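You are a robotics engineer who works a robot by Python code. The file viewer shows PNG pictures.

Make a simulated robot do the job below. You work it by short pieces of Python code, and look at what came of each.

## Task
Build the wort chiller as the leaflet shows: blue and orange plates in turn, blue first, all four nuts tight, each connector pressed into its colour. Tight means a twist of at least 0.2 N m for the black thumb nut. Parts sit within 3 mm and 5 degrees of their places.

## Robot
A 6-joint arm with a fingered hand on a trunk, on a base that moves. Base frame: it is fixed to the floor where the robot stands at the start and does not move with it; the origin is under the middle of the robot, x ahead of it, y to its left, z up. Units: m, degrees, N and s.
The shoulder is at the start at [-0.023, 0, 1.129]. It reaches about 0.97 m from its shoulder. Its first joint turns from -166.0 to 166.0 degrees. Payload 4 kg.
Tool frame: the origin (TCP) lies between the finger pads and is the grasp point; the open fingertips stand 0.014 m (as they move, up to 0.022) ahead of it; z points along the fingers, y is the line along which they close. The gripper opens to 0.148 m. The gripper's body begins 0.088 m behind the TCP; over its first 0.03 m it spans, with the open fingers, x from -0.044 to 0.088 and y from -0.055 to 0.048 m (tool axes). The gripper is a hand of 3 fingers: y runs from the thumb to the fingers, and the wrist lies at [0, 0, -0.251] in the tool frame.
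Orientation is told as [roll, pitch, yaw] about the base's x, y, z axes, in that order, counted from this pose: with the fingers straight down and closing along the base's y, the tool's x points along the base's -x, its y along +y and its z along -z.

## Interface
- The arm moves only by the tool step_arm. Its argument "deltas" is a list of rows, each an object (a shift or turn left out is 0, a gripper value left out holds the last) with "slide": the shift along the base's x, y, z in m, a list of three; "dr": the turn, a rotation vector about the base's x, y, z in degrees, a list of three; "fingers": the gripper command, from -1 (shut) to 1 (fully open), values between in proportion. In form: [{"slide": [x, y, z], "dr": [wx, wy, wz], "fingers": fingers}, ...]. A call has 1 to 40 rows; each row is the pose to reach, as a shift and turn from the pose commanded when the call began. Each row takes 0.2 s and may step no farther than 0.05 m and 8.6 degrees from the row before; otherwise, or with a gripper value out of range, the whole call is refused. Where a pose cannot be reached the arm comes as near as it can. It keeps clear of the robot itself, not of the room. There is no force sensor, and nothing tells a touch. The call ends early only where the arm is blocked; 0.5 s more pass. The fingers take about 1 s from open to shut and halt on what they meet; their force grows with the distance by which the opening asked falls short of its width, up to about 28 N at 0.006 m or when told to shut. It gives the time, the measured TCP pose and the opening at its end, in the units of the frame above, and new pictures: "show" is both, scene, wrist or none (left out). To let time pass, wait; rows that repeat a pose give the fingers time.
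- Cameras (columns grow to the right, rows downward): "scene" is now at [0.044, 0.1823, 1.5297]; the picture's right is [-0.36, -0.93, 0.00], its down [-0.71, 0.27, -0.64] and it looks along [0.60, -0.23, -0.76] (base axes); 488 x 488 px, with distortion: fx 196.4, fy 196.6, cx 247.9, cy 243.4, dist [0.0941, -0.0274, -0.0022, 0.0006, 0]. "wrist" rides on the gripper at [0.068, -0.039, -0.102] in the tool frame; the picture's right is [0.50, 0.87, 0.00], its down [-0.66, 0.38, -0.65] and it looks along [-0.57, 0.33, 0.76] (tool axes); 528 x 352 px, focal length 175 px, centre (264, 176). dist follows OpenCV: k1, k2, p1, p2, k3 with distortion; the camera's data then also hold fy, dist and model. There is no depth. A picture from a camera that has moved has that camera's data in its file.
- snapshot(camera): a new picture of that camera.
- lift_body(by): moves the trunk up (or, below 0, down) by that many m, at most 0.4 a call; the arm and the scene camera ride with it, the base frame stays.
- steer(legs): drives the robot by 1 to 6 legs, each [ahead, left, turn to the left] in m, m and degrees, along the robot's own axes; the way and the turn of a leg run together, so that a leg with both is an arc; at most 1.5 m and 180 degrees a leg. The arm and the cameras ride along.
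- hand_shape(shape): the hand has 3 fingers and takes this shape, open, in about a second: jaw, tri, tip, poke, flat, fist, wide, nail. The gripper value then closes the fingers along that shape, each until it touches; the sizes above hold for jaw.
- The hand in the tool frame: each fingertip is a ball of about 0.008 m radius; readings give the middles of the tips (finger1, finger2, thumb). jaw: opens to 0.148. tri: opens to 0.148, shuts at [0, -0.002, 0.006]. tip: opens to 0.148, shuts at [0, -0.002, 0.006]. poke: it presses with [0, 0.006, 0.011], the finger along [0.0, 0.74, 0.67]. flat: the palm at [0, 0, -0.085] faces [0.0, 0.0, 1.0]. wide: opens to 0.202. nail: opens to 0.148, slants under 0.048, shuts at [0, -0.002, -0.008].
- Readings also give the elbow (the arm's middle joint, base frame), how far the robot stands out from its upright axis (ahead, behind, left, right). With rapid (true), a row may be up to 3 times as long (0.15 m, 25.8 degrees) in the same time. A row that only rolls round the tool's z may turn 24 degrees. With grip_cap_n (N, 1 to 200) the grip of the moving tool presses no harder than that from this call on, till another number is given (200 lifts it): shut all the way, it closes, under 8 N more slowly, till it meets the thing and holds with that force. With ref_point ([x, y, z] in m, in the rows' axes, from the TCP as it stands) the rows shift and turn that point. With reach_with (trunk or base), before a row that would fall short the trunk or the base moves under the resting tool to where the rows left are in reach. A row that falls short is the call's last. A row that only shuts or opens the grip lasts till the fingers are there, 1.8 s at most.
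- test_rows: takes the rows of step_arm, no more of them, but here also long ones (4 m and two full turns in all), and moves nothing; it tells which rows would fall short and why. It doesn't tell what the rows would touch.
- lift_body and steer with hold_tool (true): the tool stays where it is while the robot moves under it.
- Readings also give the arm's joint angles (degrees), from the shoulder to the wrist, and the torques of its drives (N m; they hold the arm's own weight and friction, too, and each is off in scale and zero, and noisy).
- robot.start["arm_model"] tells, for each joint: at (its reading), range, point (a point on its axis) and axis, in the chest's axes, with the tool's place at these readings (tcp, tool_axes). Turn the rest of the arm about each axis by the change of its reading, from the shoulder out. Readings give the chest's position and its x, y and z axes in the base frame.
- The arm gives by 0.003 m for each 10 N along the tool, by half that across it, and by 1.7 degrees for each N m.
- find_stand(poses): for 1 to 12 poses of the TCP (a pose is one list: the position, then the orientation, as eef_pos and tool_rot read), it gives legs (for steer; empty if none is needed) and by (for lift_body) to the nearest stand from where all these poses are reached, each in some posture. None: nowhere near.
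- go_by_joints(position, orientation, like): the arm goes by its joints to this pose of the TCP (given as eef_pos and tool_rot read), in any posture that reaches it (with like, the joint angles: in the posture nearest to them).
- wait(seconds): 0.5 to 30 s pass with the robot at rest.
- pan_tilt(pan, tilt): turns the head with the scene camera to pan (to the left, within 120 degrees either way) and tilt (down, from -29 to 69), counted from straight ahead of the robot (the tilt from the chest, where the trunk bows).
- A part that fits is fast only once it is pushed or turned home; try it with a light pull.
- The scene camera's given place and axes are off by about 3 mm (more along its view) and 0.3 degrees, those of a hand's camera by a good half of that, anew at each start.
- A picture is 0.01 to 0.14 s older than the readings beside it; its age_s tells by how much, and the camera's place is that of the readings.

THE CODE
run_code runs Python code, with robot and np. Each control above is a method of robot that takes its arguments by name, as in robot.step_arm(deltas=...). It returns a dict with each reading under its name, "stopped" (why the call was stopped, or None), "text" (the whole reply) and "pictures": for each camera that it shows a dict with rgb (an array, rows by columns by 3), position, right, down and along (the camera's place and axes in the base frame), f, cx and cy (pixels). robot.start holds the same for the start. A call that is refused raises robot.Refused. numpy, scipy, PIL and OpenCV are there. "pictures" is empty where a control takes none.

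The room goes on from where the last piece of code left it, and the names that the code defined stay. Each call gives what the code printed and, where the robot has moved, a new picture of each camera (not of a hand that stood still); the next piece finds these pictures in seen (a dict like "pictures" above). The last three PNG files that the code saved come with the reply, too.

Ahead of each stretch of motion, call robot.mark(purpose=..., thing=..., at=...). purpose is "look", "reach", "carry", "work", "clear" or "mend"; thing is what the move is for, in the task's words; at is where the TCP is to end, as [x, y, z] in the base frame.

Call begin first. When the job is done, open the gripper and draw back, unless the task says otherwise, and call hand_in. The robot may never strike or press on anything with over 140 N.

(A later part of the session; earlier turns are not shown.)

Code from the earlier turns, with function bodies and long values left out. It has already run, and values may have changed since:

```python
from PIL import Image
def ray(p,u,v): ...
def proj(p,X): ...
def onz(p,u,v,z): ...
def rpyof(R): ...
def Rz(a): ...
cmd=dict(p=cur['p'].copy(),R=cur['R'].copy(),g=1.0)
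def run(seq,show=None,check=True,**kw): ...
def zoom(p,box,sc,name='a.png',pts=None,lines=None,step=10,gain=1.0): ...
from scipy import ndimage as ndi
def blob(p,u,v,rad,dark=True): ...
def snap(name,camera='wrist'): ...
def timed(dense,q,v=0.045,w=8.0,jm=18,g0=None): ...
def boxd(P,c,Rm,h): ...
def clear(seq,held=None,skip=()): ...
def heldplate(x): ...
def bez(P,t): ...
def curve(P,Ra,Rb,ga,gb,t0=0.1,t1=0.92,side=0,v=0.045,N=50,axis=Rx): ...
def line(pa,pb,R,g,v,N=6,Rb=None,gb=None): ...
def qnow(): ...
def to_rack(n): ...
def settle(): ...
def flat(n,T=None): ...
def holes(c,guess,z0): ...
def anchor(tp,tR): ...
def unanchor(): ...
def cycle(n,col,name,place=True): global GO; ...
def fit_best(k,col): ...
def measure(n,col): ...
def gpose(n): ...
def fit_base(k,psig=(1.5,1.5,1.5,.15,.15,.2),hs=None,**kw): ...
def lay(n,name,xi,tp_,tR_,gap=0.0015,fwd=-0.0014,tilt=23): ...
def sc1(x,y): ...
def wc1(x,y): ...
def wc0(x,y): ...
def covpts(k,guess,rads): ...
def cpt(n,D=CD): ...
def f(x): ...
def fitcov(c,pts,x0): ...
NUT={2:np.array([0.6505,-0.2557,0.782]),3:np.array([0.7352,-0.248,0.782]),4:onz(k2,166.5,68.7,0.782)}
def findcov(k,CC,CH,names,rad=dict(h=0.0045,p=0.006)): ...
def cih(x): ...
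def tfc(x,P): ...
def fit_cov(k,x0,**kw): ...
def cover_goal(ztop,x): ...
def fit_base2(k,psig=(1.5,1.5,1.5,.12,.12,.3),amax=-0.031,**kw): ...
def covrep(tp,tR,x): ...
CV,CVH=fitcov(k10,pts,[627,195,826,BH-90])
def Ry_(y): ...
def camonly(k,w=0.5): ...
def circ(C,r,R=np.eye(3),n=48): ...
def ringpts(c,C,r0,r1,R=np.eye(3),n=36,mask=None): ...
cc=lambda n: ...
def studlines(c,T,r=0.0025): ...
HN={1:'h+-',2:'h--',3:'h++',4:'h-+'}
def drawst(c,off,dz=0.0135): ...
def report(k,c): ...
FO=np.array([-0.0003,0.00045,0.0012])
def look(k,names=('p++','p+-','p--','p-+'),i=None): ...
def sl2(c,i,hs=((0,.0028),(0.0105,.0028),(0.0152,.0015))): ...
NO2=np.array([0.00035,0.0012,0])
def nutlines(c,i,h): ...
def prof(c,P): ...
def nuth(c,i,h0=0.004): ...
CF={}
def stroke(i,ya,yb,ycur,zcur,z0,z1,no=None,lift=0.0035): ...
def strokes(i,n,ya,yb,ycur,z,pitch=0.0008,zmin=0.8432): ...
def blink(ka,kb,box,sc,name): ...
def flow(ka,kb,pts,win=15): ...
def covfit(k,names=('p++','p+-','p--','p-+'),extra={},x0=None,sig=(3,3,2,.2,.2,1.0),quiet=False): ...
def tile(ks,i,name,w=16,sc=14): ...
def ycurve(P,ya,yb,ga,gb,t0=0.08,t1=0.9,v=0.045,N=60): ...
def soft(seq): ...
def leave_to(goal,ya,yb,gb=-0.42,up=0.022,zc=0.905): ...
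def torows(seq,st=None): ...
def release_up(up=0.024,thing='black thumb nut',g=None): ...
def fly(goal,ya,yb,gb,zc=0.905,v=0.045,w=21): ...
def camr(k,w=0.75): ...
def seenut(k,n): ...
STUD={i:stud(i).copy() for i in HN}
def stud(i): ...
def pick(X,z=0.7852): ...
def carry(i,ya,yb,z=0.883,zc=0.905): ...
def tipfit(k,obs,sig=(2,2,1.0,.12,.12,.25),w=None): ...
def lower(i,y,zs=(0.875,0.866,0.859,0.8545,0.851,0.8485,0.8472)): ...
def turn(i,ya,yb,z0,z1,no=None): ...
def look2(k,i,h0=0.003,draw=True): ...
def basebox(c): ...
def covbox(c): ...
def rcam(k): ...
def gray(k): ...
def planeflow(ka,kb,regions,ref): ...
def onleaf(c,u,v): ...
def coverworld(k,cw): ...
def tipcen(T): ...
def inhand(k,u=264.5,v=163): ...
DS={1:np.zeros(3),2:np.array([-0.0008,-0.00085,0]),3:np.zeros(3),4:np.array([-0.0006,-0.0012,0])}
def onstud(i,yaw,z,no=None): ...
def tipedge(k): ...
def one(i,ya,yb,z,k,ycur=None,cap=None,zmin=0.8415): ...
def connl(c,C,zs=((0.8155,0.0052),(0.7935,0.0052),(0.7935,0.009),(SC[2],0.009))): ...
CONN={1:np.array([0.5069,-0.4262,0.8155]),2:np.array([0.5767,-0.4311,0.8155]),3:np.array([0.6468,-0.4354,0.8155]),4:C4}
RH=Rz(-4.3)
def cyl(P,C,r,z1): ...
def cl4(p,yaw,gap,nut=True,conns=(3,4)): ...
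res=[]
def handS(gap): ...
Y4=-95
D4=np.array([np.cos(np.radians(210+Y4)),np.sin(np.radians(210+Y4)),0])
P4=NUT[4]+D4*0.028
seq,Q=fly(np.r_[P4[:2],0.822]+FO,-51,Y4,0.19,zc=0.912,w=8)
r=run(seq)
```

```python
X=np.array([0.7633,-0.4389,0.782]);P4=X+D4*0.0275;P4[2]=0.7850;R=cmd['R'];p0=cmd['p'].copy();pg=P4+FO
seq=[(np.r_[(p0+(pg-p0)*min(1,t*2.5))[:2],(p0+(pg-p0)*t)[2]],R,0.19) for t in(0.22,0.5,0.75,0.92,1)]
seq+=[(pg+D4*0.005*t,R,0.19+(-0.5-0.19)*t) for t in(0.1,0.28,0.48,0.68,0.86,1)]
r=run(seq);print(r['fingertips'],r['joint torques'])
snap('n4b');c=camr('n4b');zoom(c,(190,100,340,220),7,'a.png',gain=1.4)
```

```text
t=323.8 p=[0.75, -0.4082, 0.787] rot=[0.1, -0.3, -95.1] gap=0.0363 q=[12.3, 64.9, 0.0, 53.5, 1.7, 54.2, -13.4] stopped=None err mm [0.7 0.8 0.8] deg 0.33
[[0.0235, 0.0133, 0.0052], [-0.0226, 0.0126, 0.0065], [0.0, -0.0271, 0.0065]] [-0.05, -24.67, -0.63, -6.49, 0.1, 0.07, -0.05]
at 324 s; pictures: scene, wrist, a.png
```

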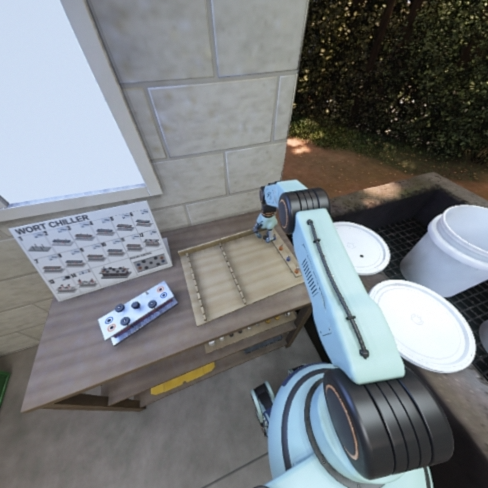

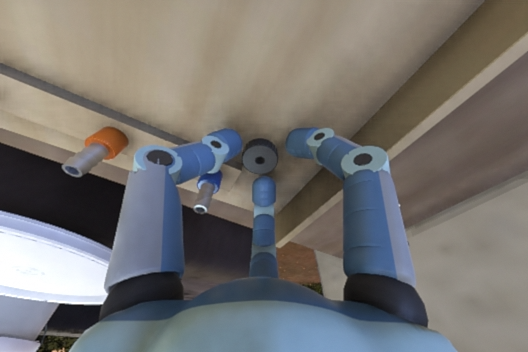

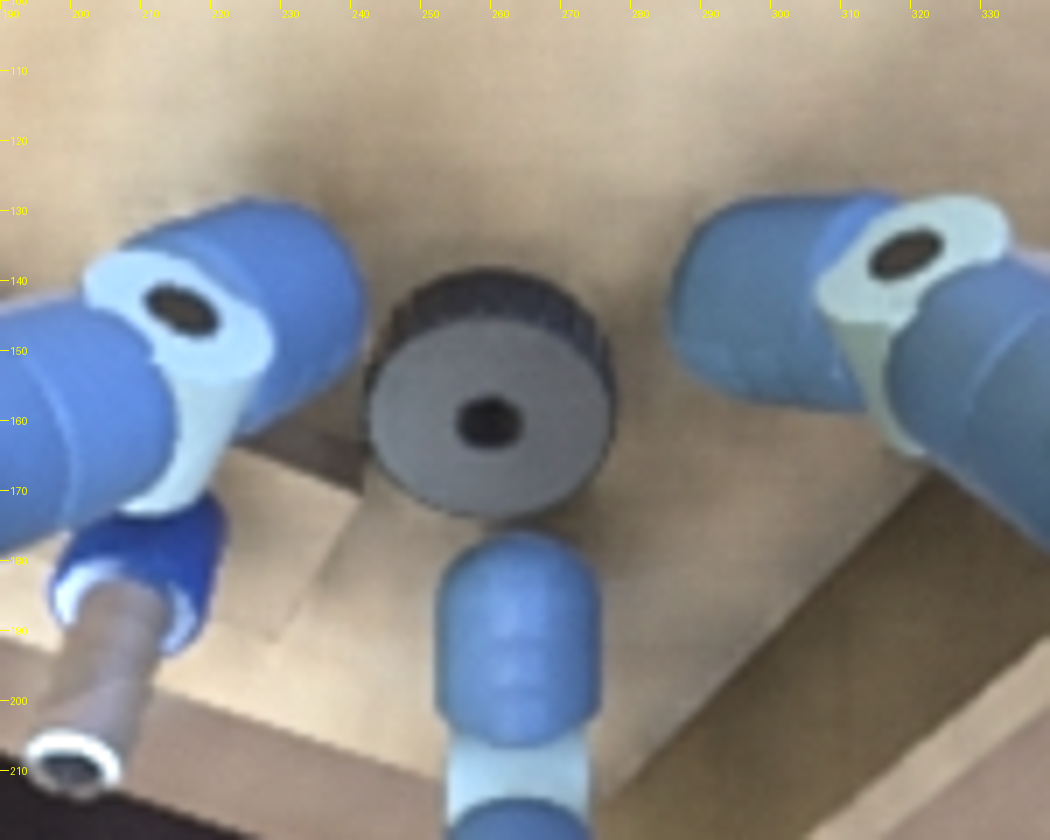

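```python
r=run([(cmd['p'].copy(),cmd['R'],-1.0)],grip_cap_n=12,check=False);print(r['fingertips'])
snap('n4c');inhand('n4c');zoom(camr('n4c'),(234,125,298,189),12,'c.png',gain=1.6)
```

```text
t=324.9 p=[0.75, -0.4083, 0.7869] rot=[0.1, -0.3, -95.1] gap=0.0192 q=[12.3, 64.9, 0.0, 53.5, 1.7, 54.2, -13.4] stopped=None err mm [0.7 0.7 0.7] deg 0.33
[[0.0162, 0.0088, 0.0063], [-0.0168, 0.0103, 0.0059], [-0.0002, -0.0178, 0.0065]]
hole (np.float64(264.61), np.float64(163.6), np.float64(51.9)) [array([-0.5 ,  1.21,  3.  ]), array([-0.82,  1.4 ,  3.5 ]), array([-1.14,  1.58,  4.  ]), array([-1.46,  1.77,  4.5 ])] tips [-0.69  0.86]
at 325 s; pictures: scene, wrist, c.png
```

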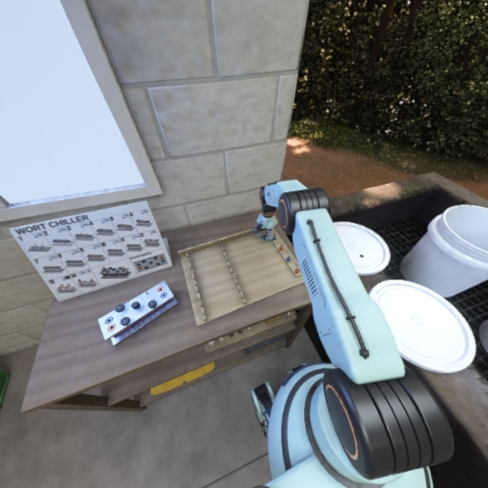

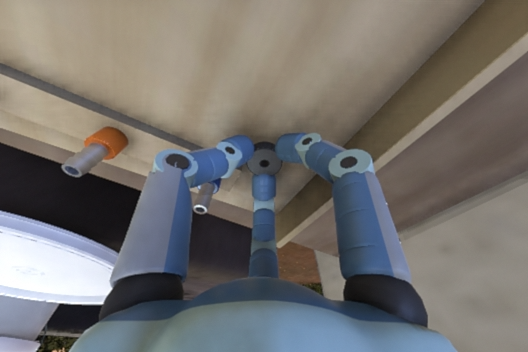

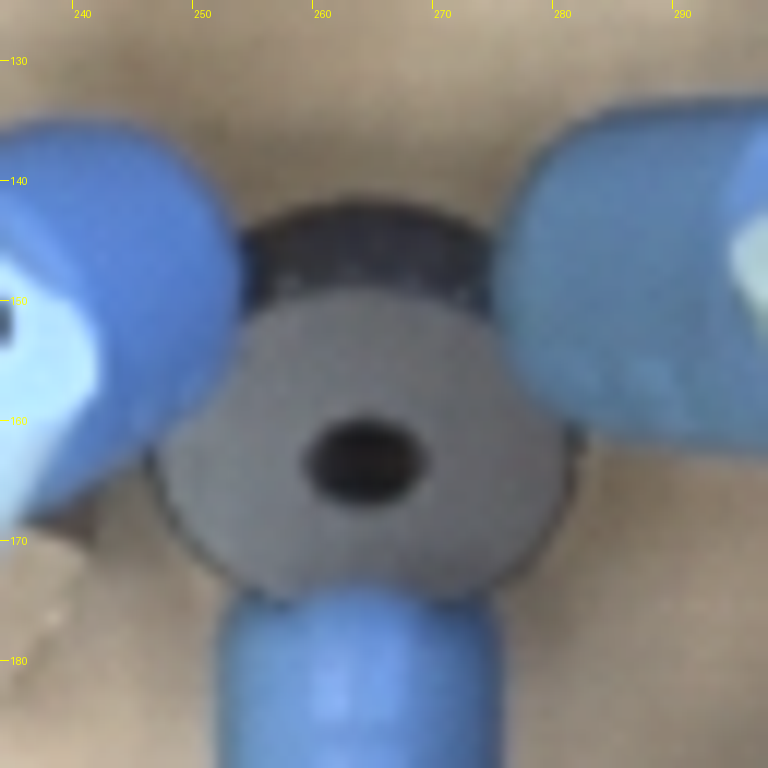

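```python
NO=np.array([-0.0008,0.0013,0])
seq=carry(3,-95,-38);print([min(cl4(p-FO,rpyof(R)[2],24,False).values()) for p,R,g in seq[:6]])
r=run(seq);print(r['fingertips'])
snap('n4d');c=rcam('n4d');inhand('n4d')
L=[]
for i in HN:L+=sl2(c,i,((0.0103,.0028),(0.0135,.0015)))
zoom(c,(244,118,284,170),20,'a.png',lines=L,step=4)
zoom(c,(130,0,430,240),4,'b.png',lines=L,step=20)
print(proj(c,np.array([stud(i)+[0,0,0.0135] for i in HN])).round(1))
```

```text
18 [-38.7  55.2  59.9  -5.4  59.3 -16.1] conn:13 conn:13 conn:23 rim:51 rim:66 rim:78 racks:86 racks:81 racks:85 racks:88 racks:89 racks:89 stack:88 stack:64 stud:50 stud:30 stud:30 stud:30
[10.7, 16.1, 30.2, 57.4, 72.5, 85.1]
t=328.8 p=[0.6659, 0.1555, 0.8838] rot=[-0.2, 0.1, -38.0] gap=0.021 q=[-38.6, 55.0, 0.0, 60.0, -5.3, 59.3, -16.2] stopped=None err mm [ 1.7 -2.1  0.8] deg 0.22
[[0.0152, 0.0088, 0.0043], [-0.017, 0.0087, 0.0061], [-0.0001, -0.0174, 0.0051]]
hole (np.float64(264.81), np.float64(164.9), np.float64(44.4)) [array([-1.49,  1.96,  3.  ]), array([-1.81,  2.15,  3.5 ]), array([-2.14,  2.34,  4.  ]), array([-2.46,  2.53,  4.5 ])] tips [-0.87  0.62]
[[237.9  69.3]
 [374.    8.3]
 [266.  137.6]
 [371.7 102.2]]
at 329 s; pictures: scene, wrist, a.png, b.png
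```

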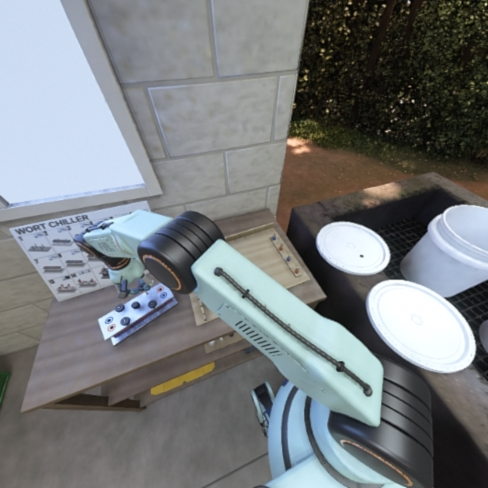

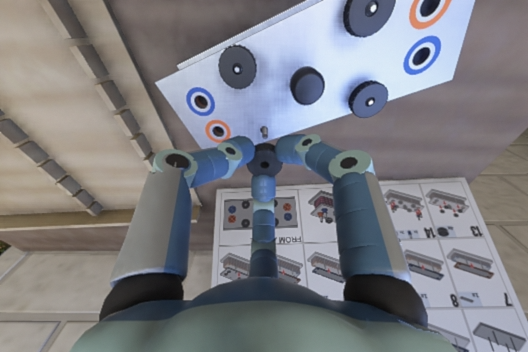

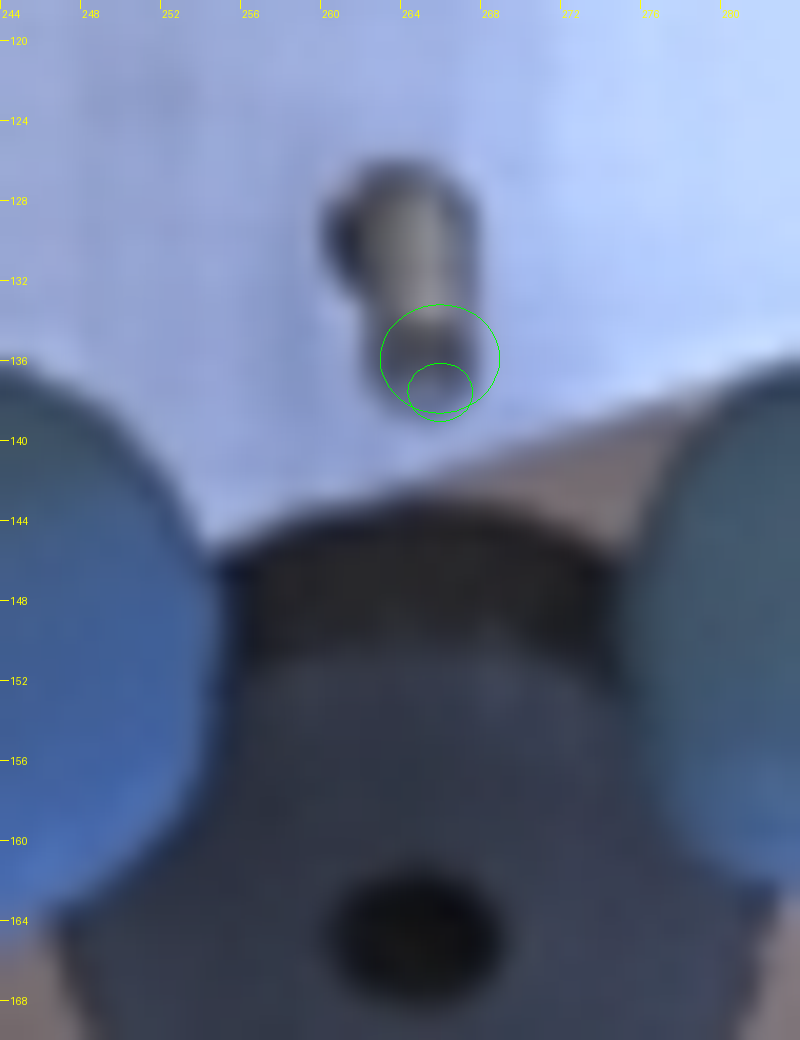

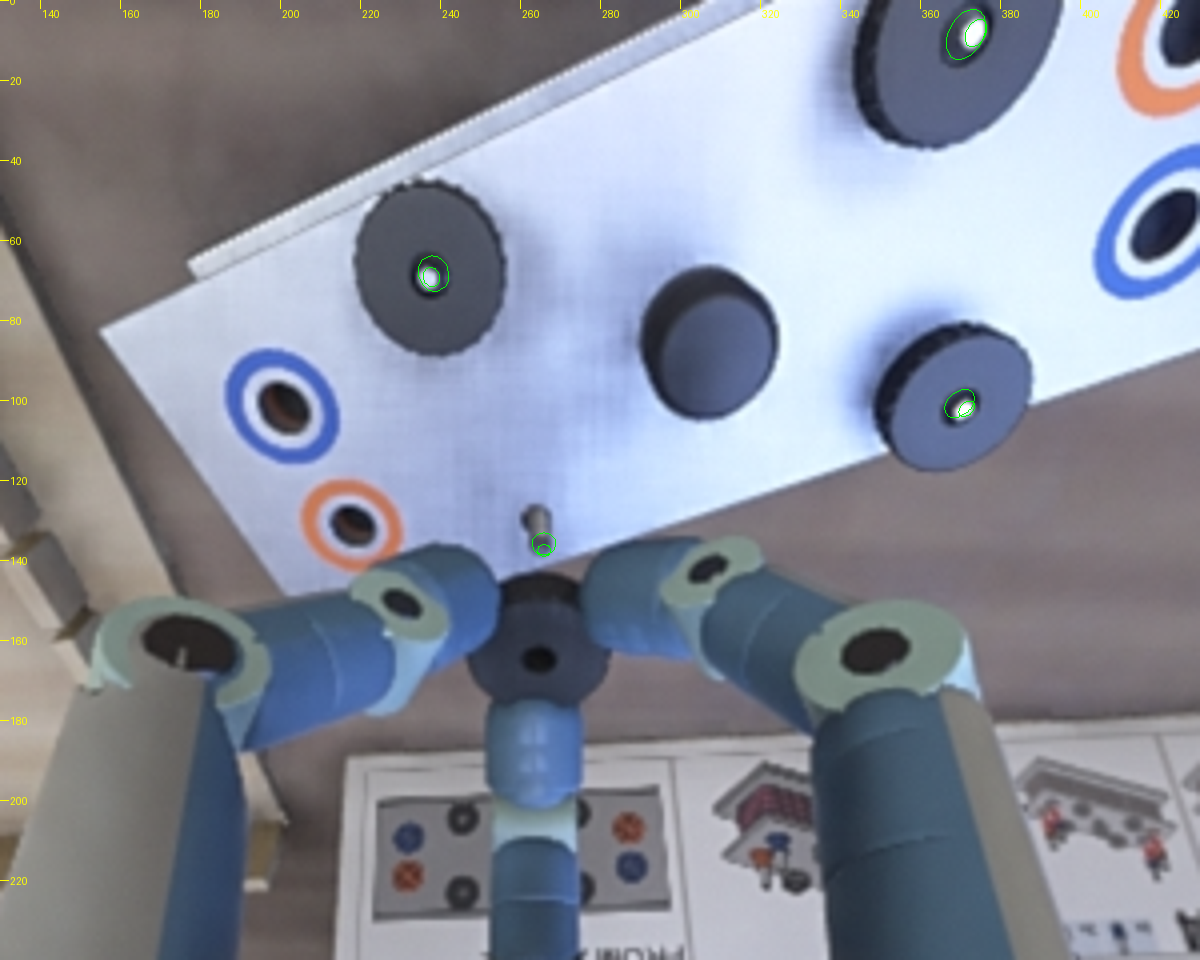

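```python
obs={i:blob(c,*uv,r_,dark=False)[:2] for i,uv,r_ in((1,(237.3,69.3),3.4),(2,(373.5,8.3),4.5),(4,(371.3,102.2),3.0))};obs[3]=(265.1,137.8);print(obs)
c=tipfit('n4d',obs);print(c['tp'],cmd['p'])
cf=CF['n4d']=covfit('n4d',sig=(3,3,3,1,1,1));print(coverworld('n4d',c))
```

```text
{1: (np.float64(237.03), np.float64(69.69)), 2: (np.float64(373.41), np.float64(8.35)), 4: (np.float64(370.96), np.float64(102.58)), 3: (265.1, 137.8)}
tipfit [ 0.26  0.22 -0.1  -0.   -0.02  0.03] [-0.1 -0.2 -0.2  0.1  0.2 -0.   0.2  0.1]
n4d fit-cam [0.3 1.  1.4] fit-eef [-0.9  1.2 -0. ] fit-cmd [ 0.8 -0.8  0.8] rot [ -0.09   0.04 -38.  ]
[0.665  0.1567 0.8838] [0.6642 0.1576 0.883 ]
covfit n4d [ 0.23  0.4   2.5   0.12  0.32 -0.57 10.49] {'p++': 31, 'p+-': 36, 'p--': 19, 'p-+': 36} rms px 0.06
([-2.07, -2.38, -1.76, -2.06], array([-0.21, -0.44, -2.07]), array([-0.12, -0.34,  0.59]))
at 329 s; pictures: none, as the robot has not moved
```

```python
NO=np.array([-0.0011,0.0017,0]);DS[3]=np.array([-0.0002,0.0001,0])
r=lower(3,-38,zs=(0.875,0.866,0.859,0.854,0.850,0.8475,0.846));snap('n4e');c=rcam('n4e');print(tipedge('n4e'))
zoom(c,(234,125,298,189),12,'a.png',gain=1.6)
```

```text
t=330.4 p=[0.6637, 0.158, 0.8462] rot=[-0.1, 0.1, -38.0] gap=0.0211 q=[-38.4, 58.2, 0.0, 60.0, -5.4, 56.1, -16.1] stopped=None err mm [0.2 0.5 0.2] deg 0.14
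[[0.0152, 0.0088, 0.0043], [-0.017, 0.0087, 0.0061], [-0.0001, -0.0161, 0.0051]] [-2.06, -24.9, -0.62, -6.47, -0.21, -0.12, -0.03]
(16.93, 1.01)
at 330 s; pictures: scene, wrist, a.png
```

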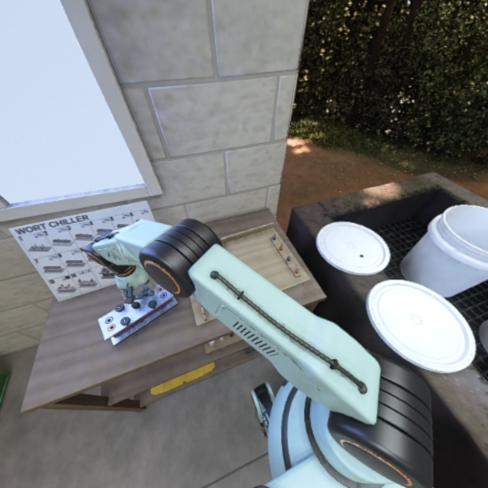

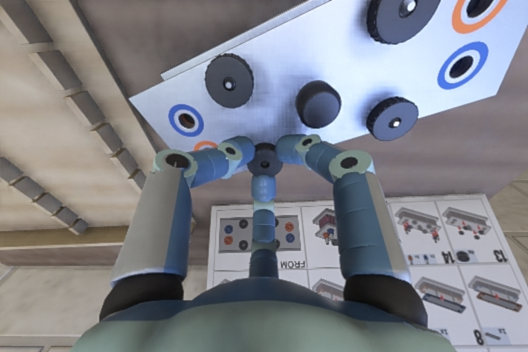

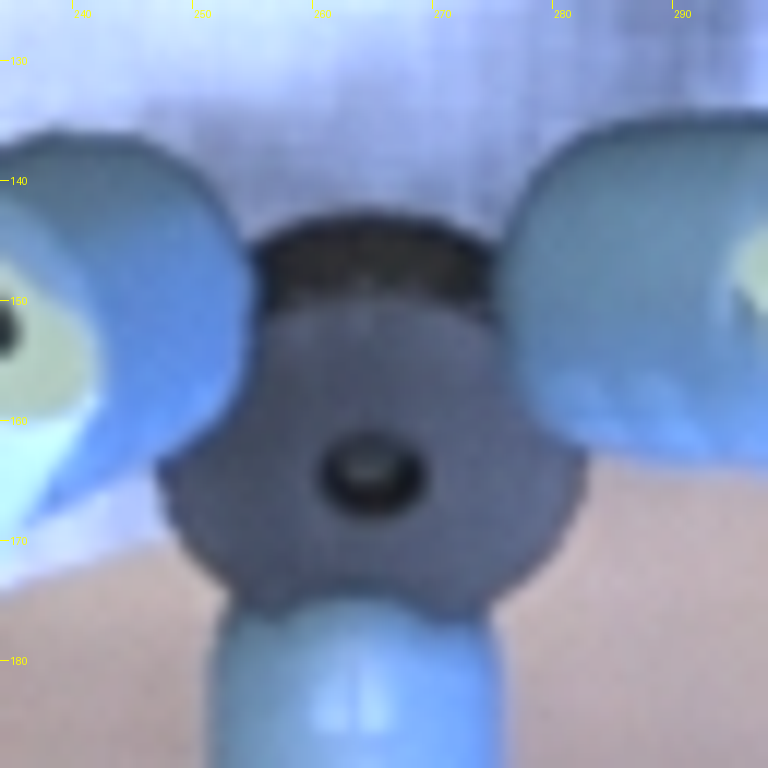

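```python
robot.mark(purpose='work',thing='black thumb nut',at=[float(STUD[3][0]),float(STUD[3][1]),0.842])
ya,yb=-38,-225
seq=turn(3,ya,yb,0.8457,0.8450,no=NO)+stroke(3,ya,yb,yb,0.8450,0.8456,0.8451)
print(len(seq));r=run(seq,check=False,rapid=True);print(r['fingertips'],r['joint torques']);snap('n4f');print(tipedge('n4f'))
zoom(rcam('n4f'),(234,125,298,189),12,'a.png',gain=1.5)
```

```text
26
t=336.4 p=[0.6664, 0.1574, 0.8432] rot=[0.0, 0.2, 134.9] gap=0.0206 q=[-38.4, 58.7, 0.0, 59.3, -5.6, 56.3, 171.1] stopped=None err mm [ 0.3 -1.9 -1.9] deg 0.22
[[0.0162, 0.0101, 0.0061], [-0.0155, 0.0078, 0.0067], [0.0, -0.0179, 0.0062]] [-3.4, -25.22, -0.69, -7.02, 0.28, 0.35, -0.09]
(14.7, 3.88)
at 336 s; pictures: scene, wrist, a.png
```

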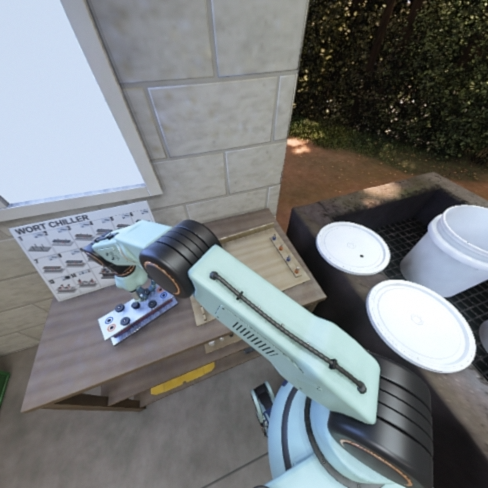

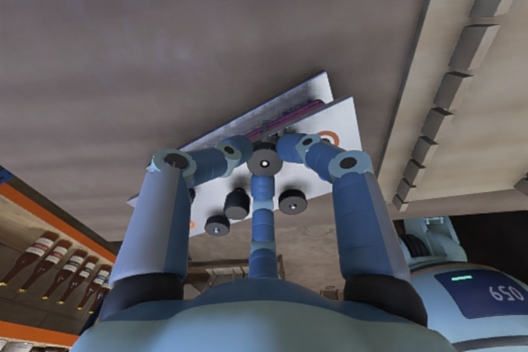

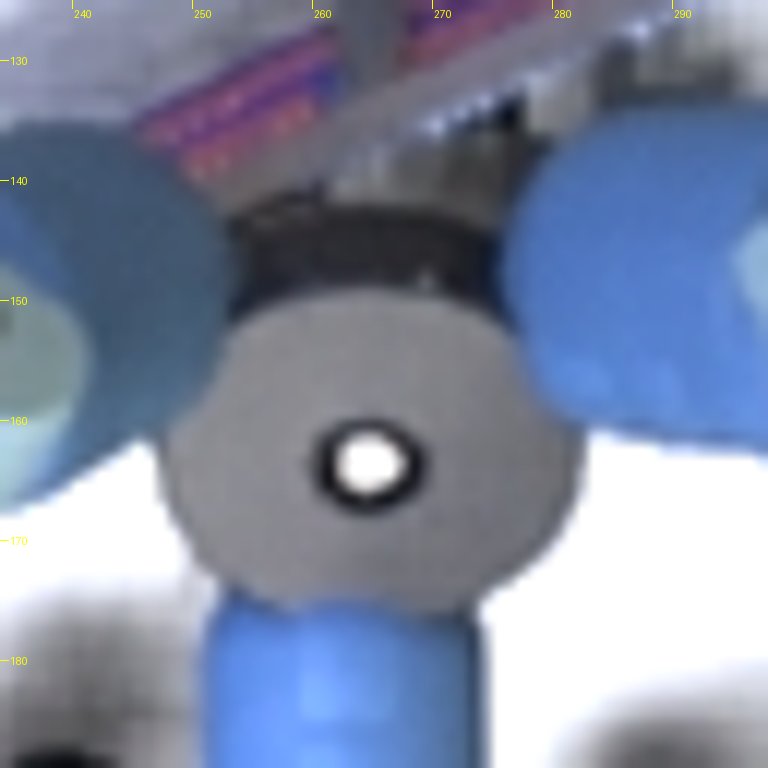

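```python
ycur=-225;yb=-223
for k,z in(('n4g',0.8450),('n4h',0.8440)):
    seq=strokes(3,2,ya,yb,ycur,z,pitch=0.001,zmin=0.842);ycur=yb
    r=run(seq,check=False,rapid=True);print(r['fingertips'],r['joint torques']);snap(k);print(tipedge(k))
    if r['joint torques'][6]>0.06 or r['stopped']:break
zoom(rcam(k),(234,125,298,189),12,'a.png',gain=1.3)
```

```text
t=346.1 p=[0.6655, 0.1598, 0.8443] rot=[0.3, -0.1, 137.0] gap=0.0231 q=[-38.3, 59.1, 0.0, 58.7, -5.3, 56.8, 168.8] stopped=None err mm [-0.5  0.5  0.3] deg 0.32
[[0.0156, 0.0091, 0.0058], [-0.0155, 0.0078, 0.0067], [-0.0002, -0.0185, 0.0046]] [-0.91, -24.81, -0.6, -7.32, -0.51, -0.05, -0.02]
(15.5, 2.85)
t=355.7 p=[0.6643, 0.1591, 0.8405] rot=[0.0, -0.1, 137.0] gap=0.0229 q=[-38.4, 59.1, 0.0, 58.9, -5.3, 56.4, 168.9] stopped=None err mm [-1.7 -0.2 -2.5] deg 0.1
[[0.0175, 0.0084, 0.0051], [-0.0155, 0.0086, 0.0054], [0.0003, -0.0174, 0.0048]] [-0.91, -25.08, -0.61, -7.24, -0.4, -0.05, -0.04]
(16.36, 1.74)
at 356 s; pictures: scene, wrist, a.png
```

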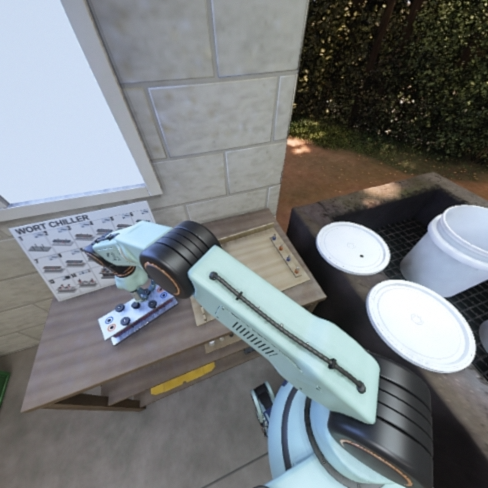

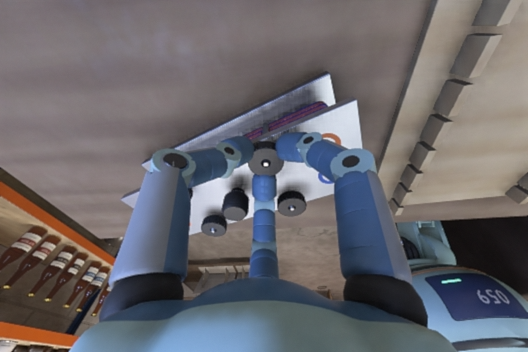

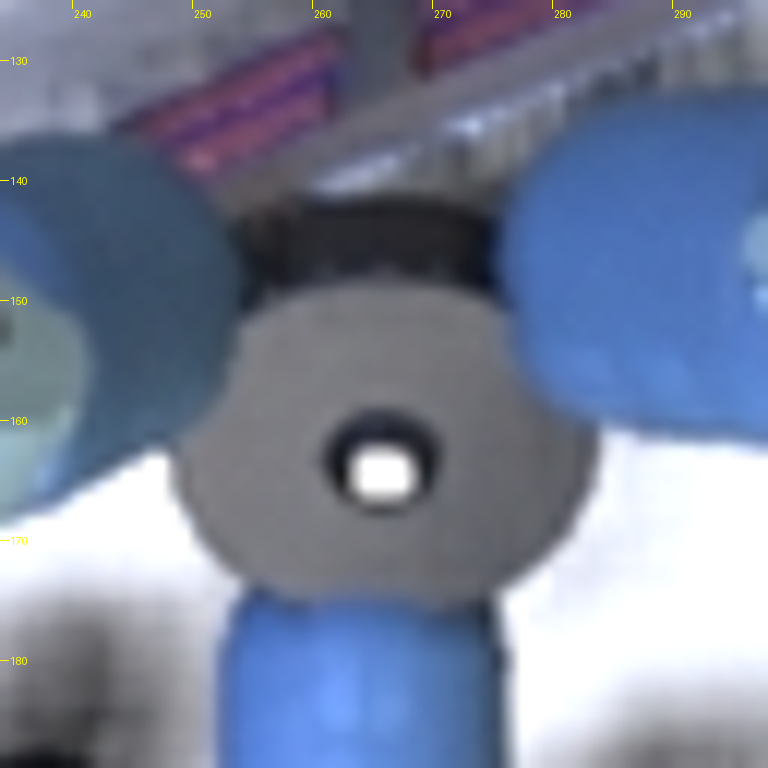

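```python
seq=strokes(3,2,ya,yb,yb,0.8428,pitch=0.001,zmin=0.8412);k='n4i'
r=run(seq,check=False,rapid=True,grip_cap_n=22);print(r['fingertips'],r['joint torques']);snap(k);print(tipedge(k))
zoom(rcam(k),(234,125,298,189),12,'a.png',gain=1.3)
```

```text
t=364.8 p=[0.6673, 0.1581, 0.8392] rot=[0.0, -0.2, 137.1] gap=0.0229 q=[-38.2, 59.4, 0.0, 58.6, -5.3, 56.4, 168.5] stopped=None err mm [ 1.3 -1.2 -2.6] deg 0.22
[[0.015, 0.0057, 0.0055], [-0.0165, 0.0103, 0.004], [0.0, -0.0156, 0.0049]] [-4.75, -25.33, -0.72, -6.48, 0.78, 0.64, 0.17]
(17.01, 0.92)
at 365 s; pictures: scene, wrist, a.png
```

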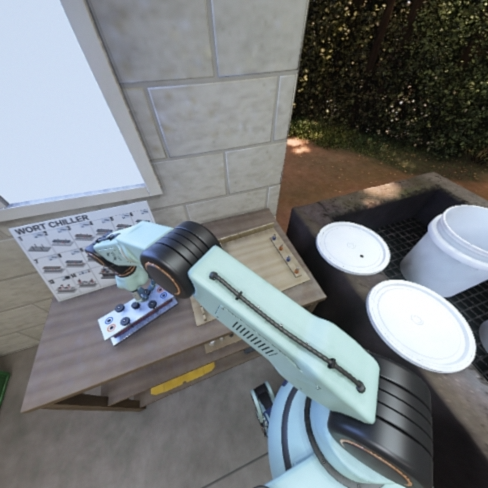

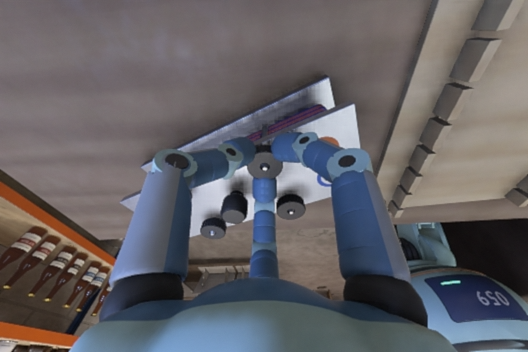

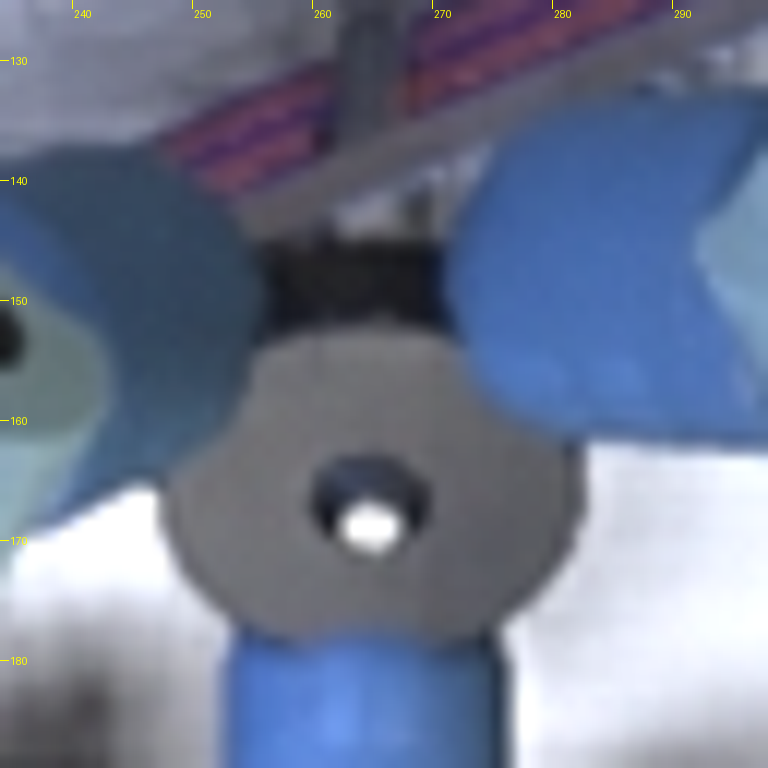

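```python
ref=rcam('n4h')
regs3=[((385,5,525,215),lambda c,u,v:onz(c,u,v,0.78)),((0,170,105,345),lambda c,u,v:ray(c,u,v)[0]+ray(c,u,v)[1]*2.0),((400,215,528,352),lambda c,u,v:ray(c,u,v)[0]+ray(c,u,v)[1]*0.6)]
def basemove(ka,kb,regs,pts,zs):
    ref=rcam(ka);c=planeflow(ka,kb,regs,ref);fl=flow(ka,kb,[(u-.5,v-.5) for u,v in pts],9)
    print('   moved mm',[((onz(c,*(np.array(p)+f),z)-onz(ref,*p,z))[:2]*1000).round(1) for p,f,z in zip(pts,fl,zs)])
basemove('n4h','n4i',regs3,[(329.5,73),(143,165),(356.5,99),(121.5,199),(292,208),(213.5,230.5)],[0.7765,0.7765,0.8263,0.8263,0.8419,0.8419])
blink('n4h','n4i',(100,50,420,250),3,'a.png')
```

```text
n4i cam motion [ 2.49 -0.8  -2.21  0.04  0.05  0.05] 97 0.19
   moved mm [array([0.2, 0.6]), array([ 0.4, -1.3]), array([1.1, 1.4]), array([ 0.4, -1.1]), array([-0. ,  0.5]), array([ 1.2, -0.1])]
at 365 s; pictures: a.png
```

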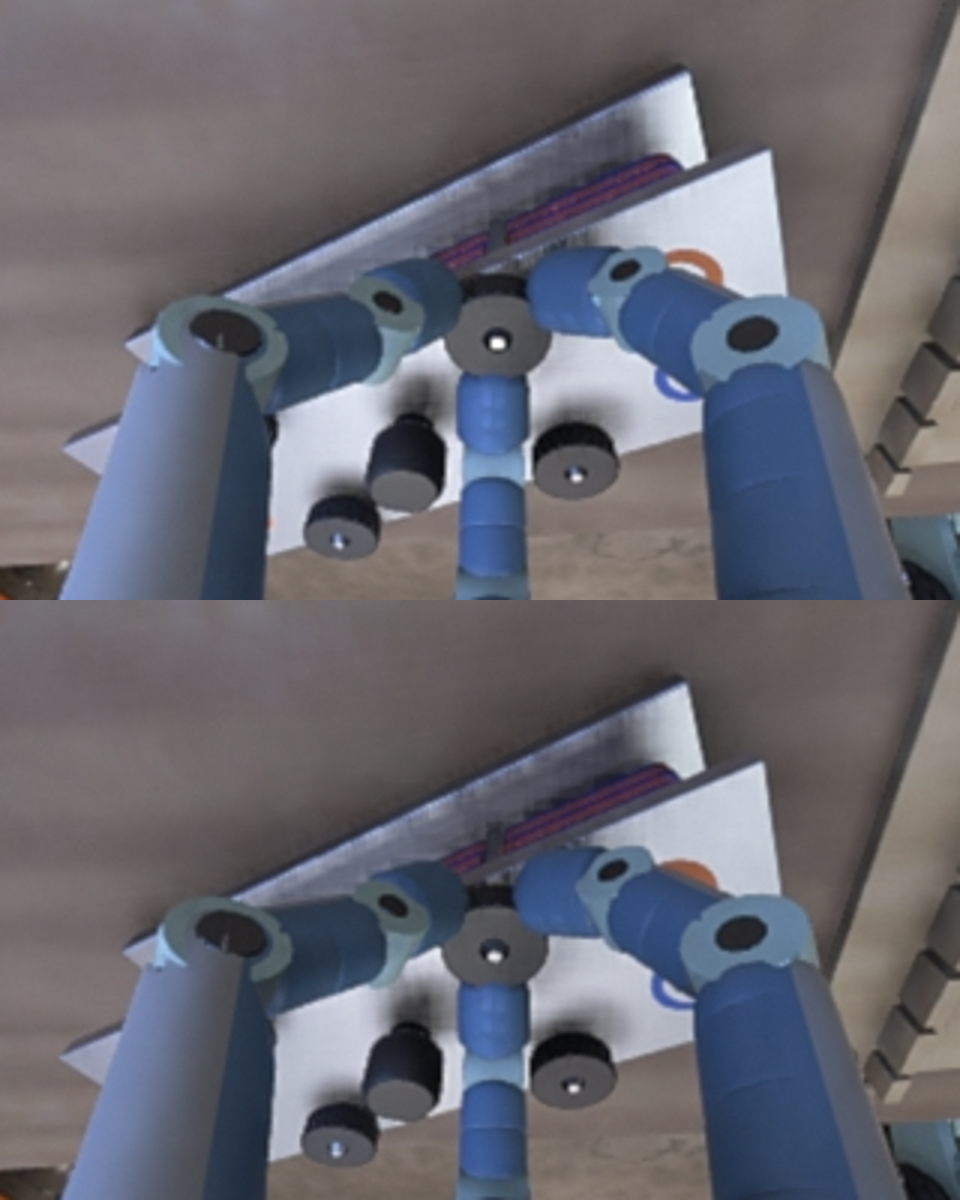

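```python
def slowturn(i,ya,yb,z0,z1,step=14):
    n=int(np.ceil(abs(yb-ya)/step));return [(*onstud(i,ya+(yb-ya)*t,z0+(z1-z0)*t,NO2),-1.0) for t in np.arange(1,n+1)/n]
def back(i,ycur,ya,z0):
    s=stroke(i,ya,ya-10,ycur,cmd['p'][2],z0,z0,lift=0.004);return s[:-1]
def rd(r,k):
    print(r['fingertips'],r['joint torques'],'twist ~',round(r['joint torques'][6]+0.07,2));snap(k)
    try:print(tipedge(k))
    except Exception as e:print(e)
    zoom(rcam(k),(234,125,298,189),12,'a.png',gain=1.5)
seq=back(3,-223,-120,0.8420)+slowturn(3,-120,-165,0.8420,0.8419)
r=run(seq,check=False,rapid=True,grip_cap_n=200);rd(r,'n4j')
```

```text
t=367.9 p=[0.6634, 0.156, 0.8406] rot=[-0.5, 0.0, -164.6] gap=0.0229 q=[-38.3, 58.8, 0.0, 59.9, -5.1, 55.6, 110.3] stopped=None err mm [-1.4 -3.3 -1.3] deg 0.64
[[0.0196, 0.0034, 0.0039], [-0.0078, 0.0162, 0.0036], [-0.0005, -0.0159, 0.0048]] [-1.63, -27.39, -0.59, -9.31, -0.04, -1.12, 0.28] twist ~ 0.35
(17.49, 0.3)
at 368 s; pictures: scene, wrist, a.png
```

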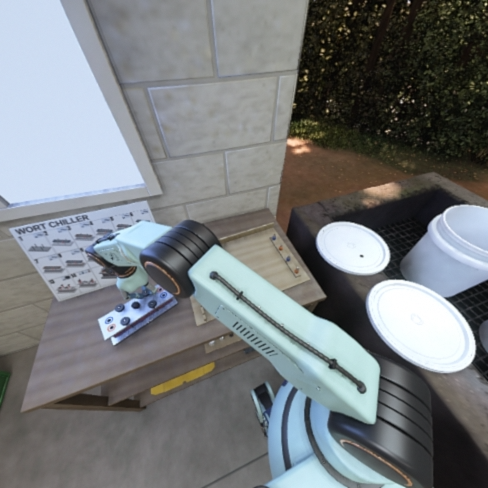

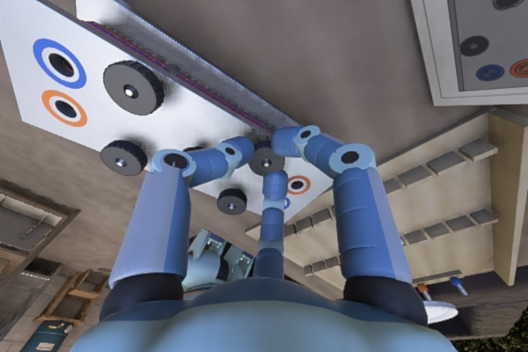

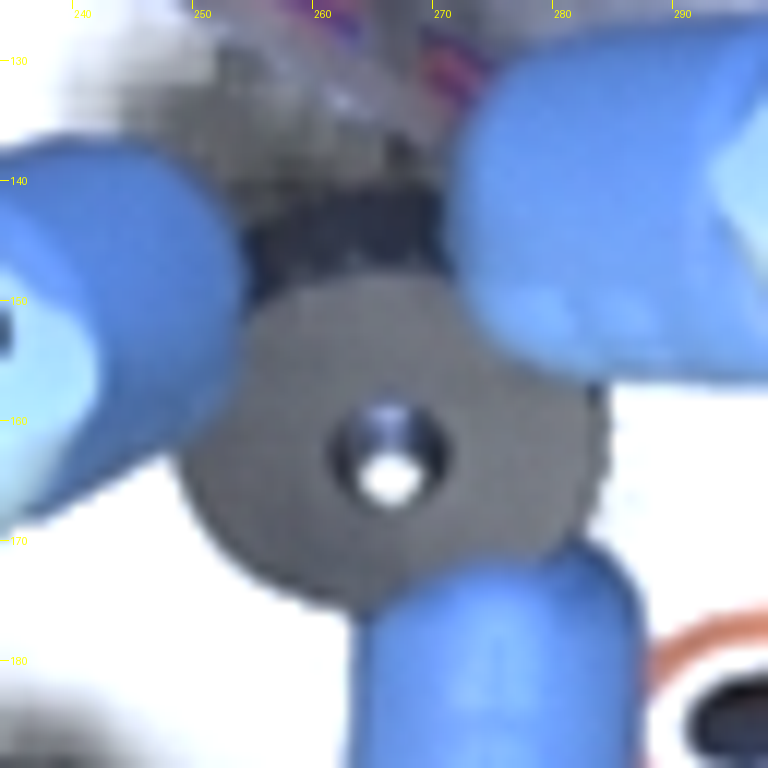

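```python
def hop(j,ya,yb,g=-0.54,z=0.8420,zc=0.885):
    p0=cmd['p'].copy();pg=onstud(j,yb,z,NO2)[0];p1=pg+[0,0,0.020]
    robot.mark(purpose='reach',thing='black thumb nut',at=[float(x) for x in pg])
    P=[p0,np.r_[(p0+0.05*(p1-p0))[:2],zc],np.r_[p1[:2],zc],p1]
    dense=ycurve(P,ya,yb,cmd['g'],g,t0=0.05,t1=0.95,v=0.03)+line(p1,pg,Ry_(yb),g,0.008)
    seq,Q=timed(dense,qnow(),v=0.03,w=22,jm=22);return seq
def knobcl(seq):
    out=[]
    for p,R,g in seq:
        S=handS(74*(g+1) if g>-0.7 else 22)/1000;P=p+S[:,:3]@R.T
        o=[(cyl(P,CV,0.011,0.8515)-S[:,3]).min()]+[(cyl(P,STUD[i],0.013,0.840)-S[:,3]).min() for i in HN]
        out.append(f"{'k1234'[int(np.argmin(o))]}:{min(o)*1000:.1f}")
    return ' '.join(out)
r=release_up(0.026,g=-0.56);print(r['fingertips'],r['joint torques']);snap('n4k')
seq=hop(2,-165,100);print(len(seq),knobcl(seq))
c=rcam('n4k');L=basebox(c)+[proj(c,circ(stud(i)+[0,0,0.0135],0.0015)) for i in HN]
zoom(c,(0,0,400,260),3,'b.png',lines=L,step=20)
```

```text
t=369.6 p=[0.6653, 0.1578, 0.8649] rot=[-0.2, 0.2, -164.9] gap=0.0306 q=[-38.5, 56.4, 0.0, 60.1, -5.2, 57.6, 110.7] stopped=None err mm [ 0.5 -1.5 -3. ] deg 0.3
[[0.0204, 0.0103, 0.0049], [-0.0193, 0.0144, 0.0062], [0.0011, -0.0223, 0.006]] [-2.62, -23.87, -0.62, -6.79, 0.11, 0.11, -0.12]
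16 k:13.1 k:10.9 k:12.1 k:14.0 k:16.1 k:17.1 k:16.9 k:14.4 k:12.4 k:10.5 k:9.7 k:16.2 2:11.3 2:6.0 2:3.9 2:3.9
at 370 s; pictures: scene, wrist, b.png
```

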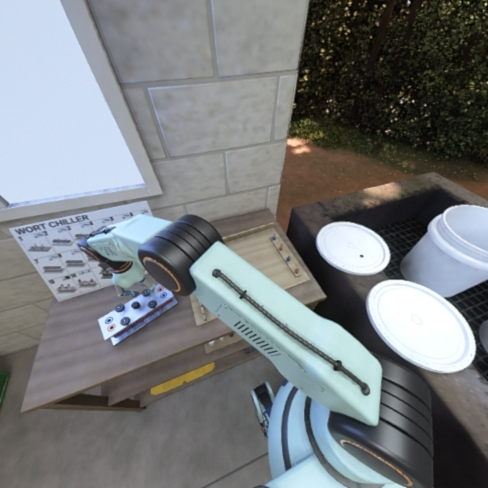

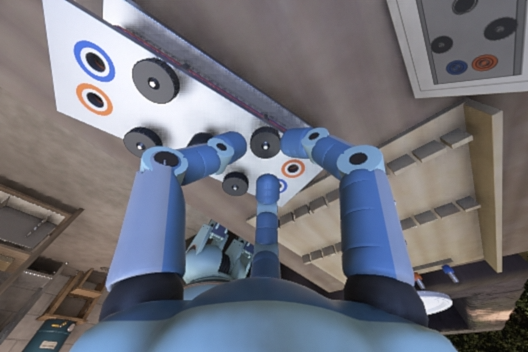

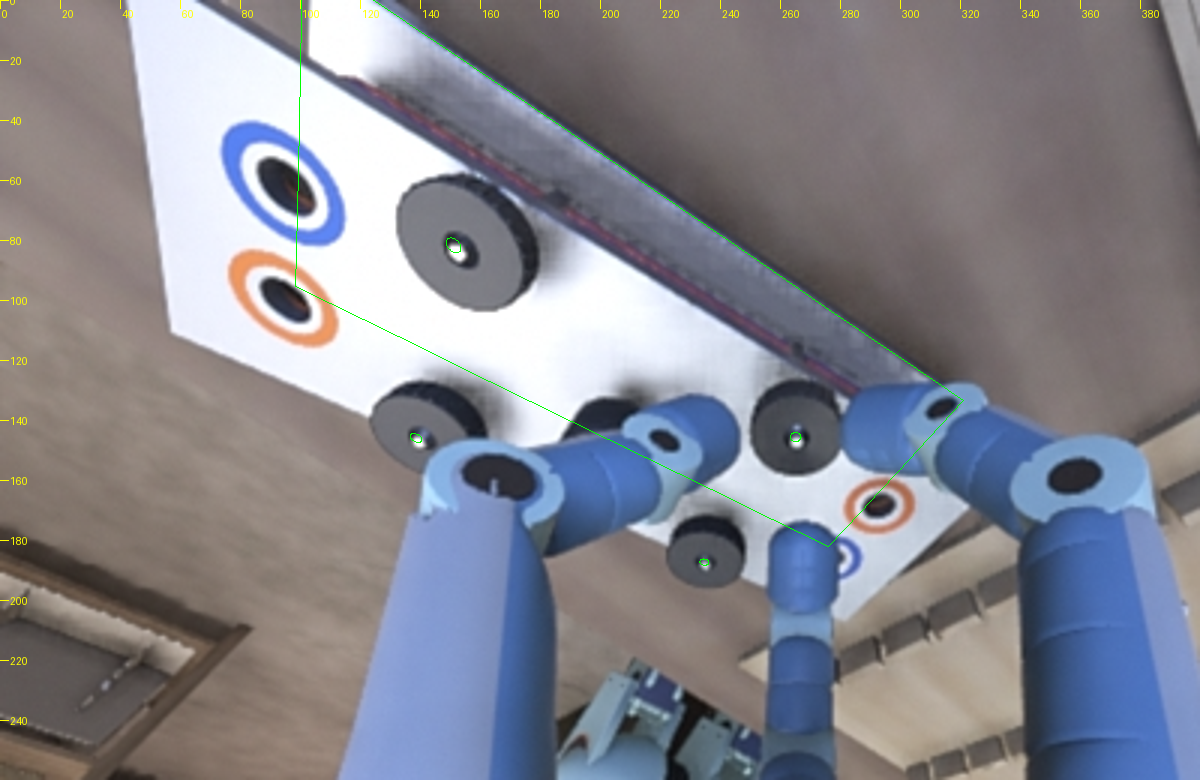

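```python
r=run(seq,rapid=True);print(r['fingertips']);snap('n5a');c=rcam('n5a')
zoom(c,(224,115,308,199),9,'b.png',gain=1.4)
def nutoff(k,i):
    c=rcam(k);T=stud(i)+[0,0,0.0135];u,v=proj(c,T)[0];g=ndi.gaussian_filter(c['rgb'].astype(float).min(2),1.0)[int(v)-5:int(v)+6,int(u)-5:int(u)+6];j=np.unravel_index(np.argmax(g),g.shape)
    b=blob(c,int(u)-4.5+j[1],int(v)-4.5+j[0],3.2,dark=False);d=onz(c,*b[:2],T[2])-T;print('stud',i,b,'offset mm',(d*1000).round(1),'DS',DS[i]*1000);return d
d=nutoff('n5a',2)
```

```text
t=373.2 p=[0.5894, 0.2319, 0.841] rot=[0.0, 0.1, 100.1] gap=0.0347 q=[-47.6, 57.3, 0.0, 64.7, -6.9, 53.2, -143.9] stopped=None err mm [-0.1 -1.8 -1. ] deg 0.14
[[0.0221, 0.0129, 0.0059], [-0.0218, 0.0121, 0.0073], [-0.0005, -0.0246, 0.0058]]
stud 2 (np.float64(263.91), np.float64(165.25), np.float64(13.2)) offset mm [-0.2 -0.6  0. ] DS [-0.8  -0.85  0.  ]
at 373 s; pictures: scene, wrist, b.png
```

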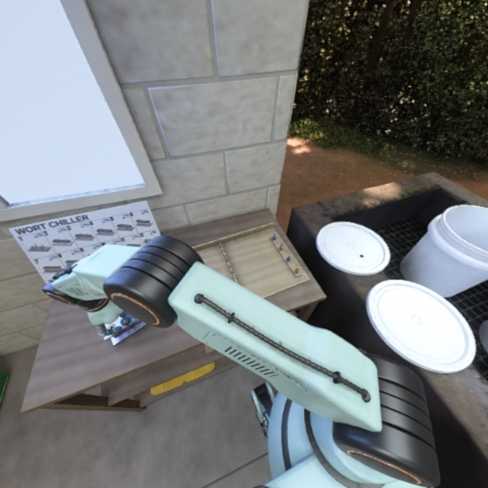

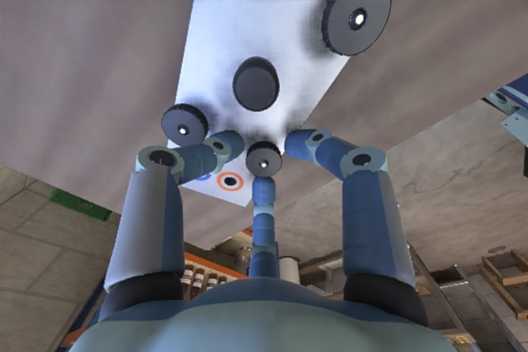

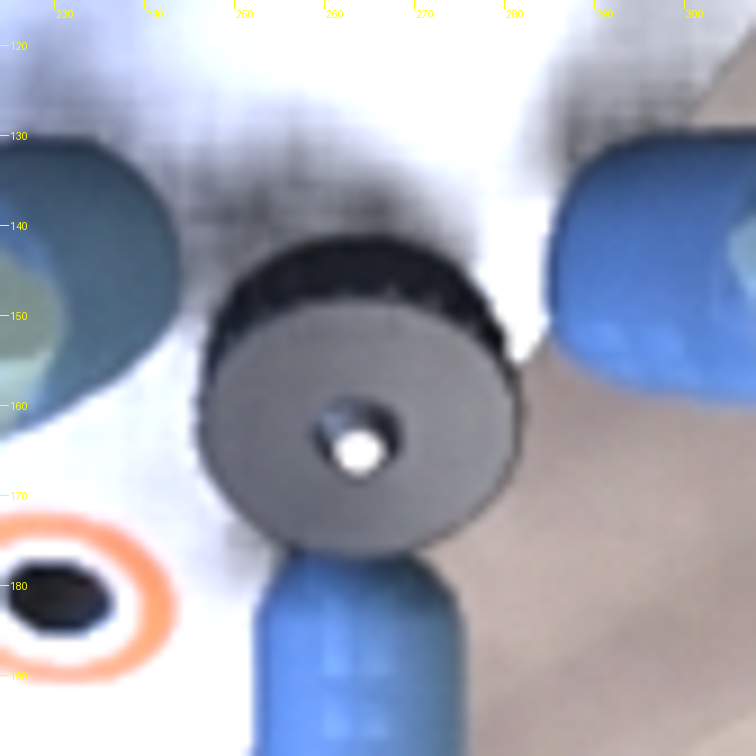

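```python
print(tipedge('n5a'))
robot.mark(purpose='work',thing='black thumb nut',at=[float(x) for x in cmd['p']])
seq=[(*onstud(2,100,0.8420,NO2),-1.0)]+slowturn(2,100,55,0.8420,0.8419)
r=run(seq,check=False,rapid=True);rd(r,'n5b')
```

```text
(17.2, 0.67)
t=375.7 p=[0.589, 0.233, 0.8403] rot=[-0.2, -0.1, 55.3] gap=0.0226 q=[-47.6, 57.3, 0.0, 64.7, -7.0, 53.0, -98.9] stopped=None err mm [-0.6  0.2 -1.6] deg 0.37
[[0.0134, 0.0107, 0.0043], [-0.0116, 0.0114, 0.0049], [-0.0003, -0.0175, 0.0049]] [-0.57, -25.83, -0.63, -5.98, -0.51, 0.5, 0.05] twist ~ 0.12
(17.35, 0.48)
at 376 s; pictures: scene, wrist, a.png
```

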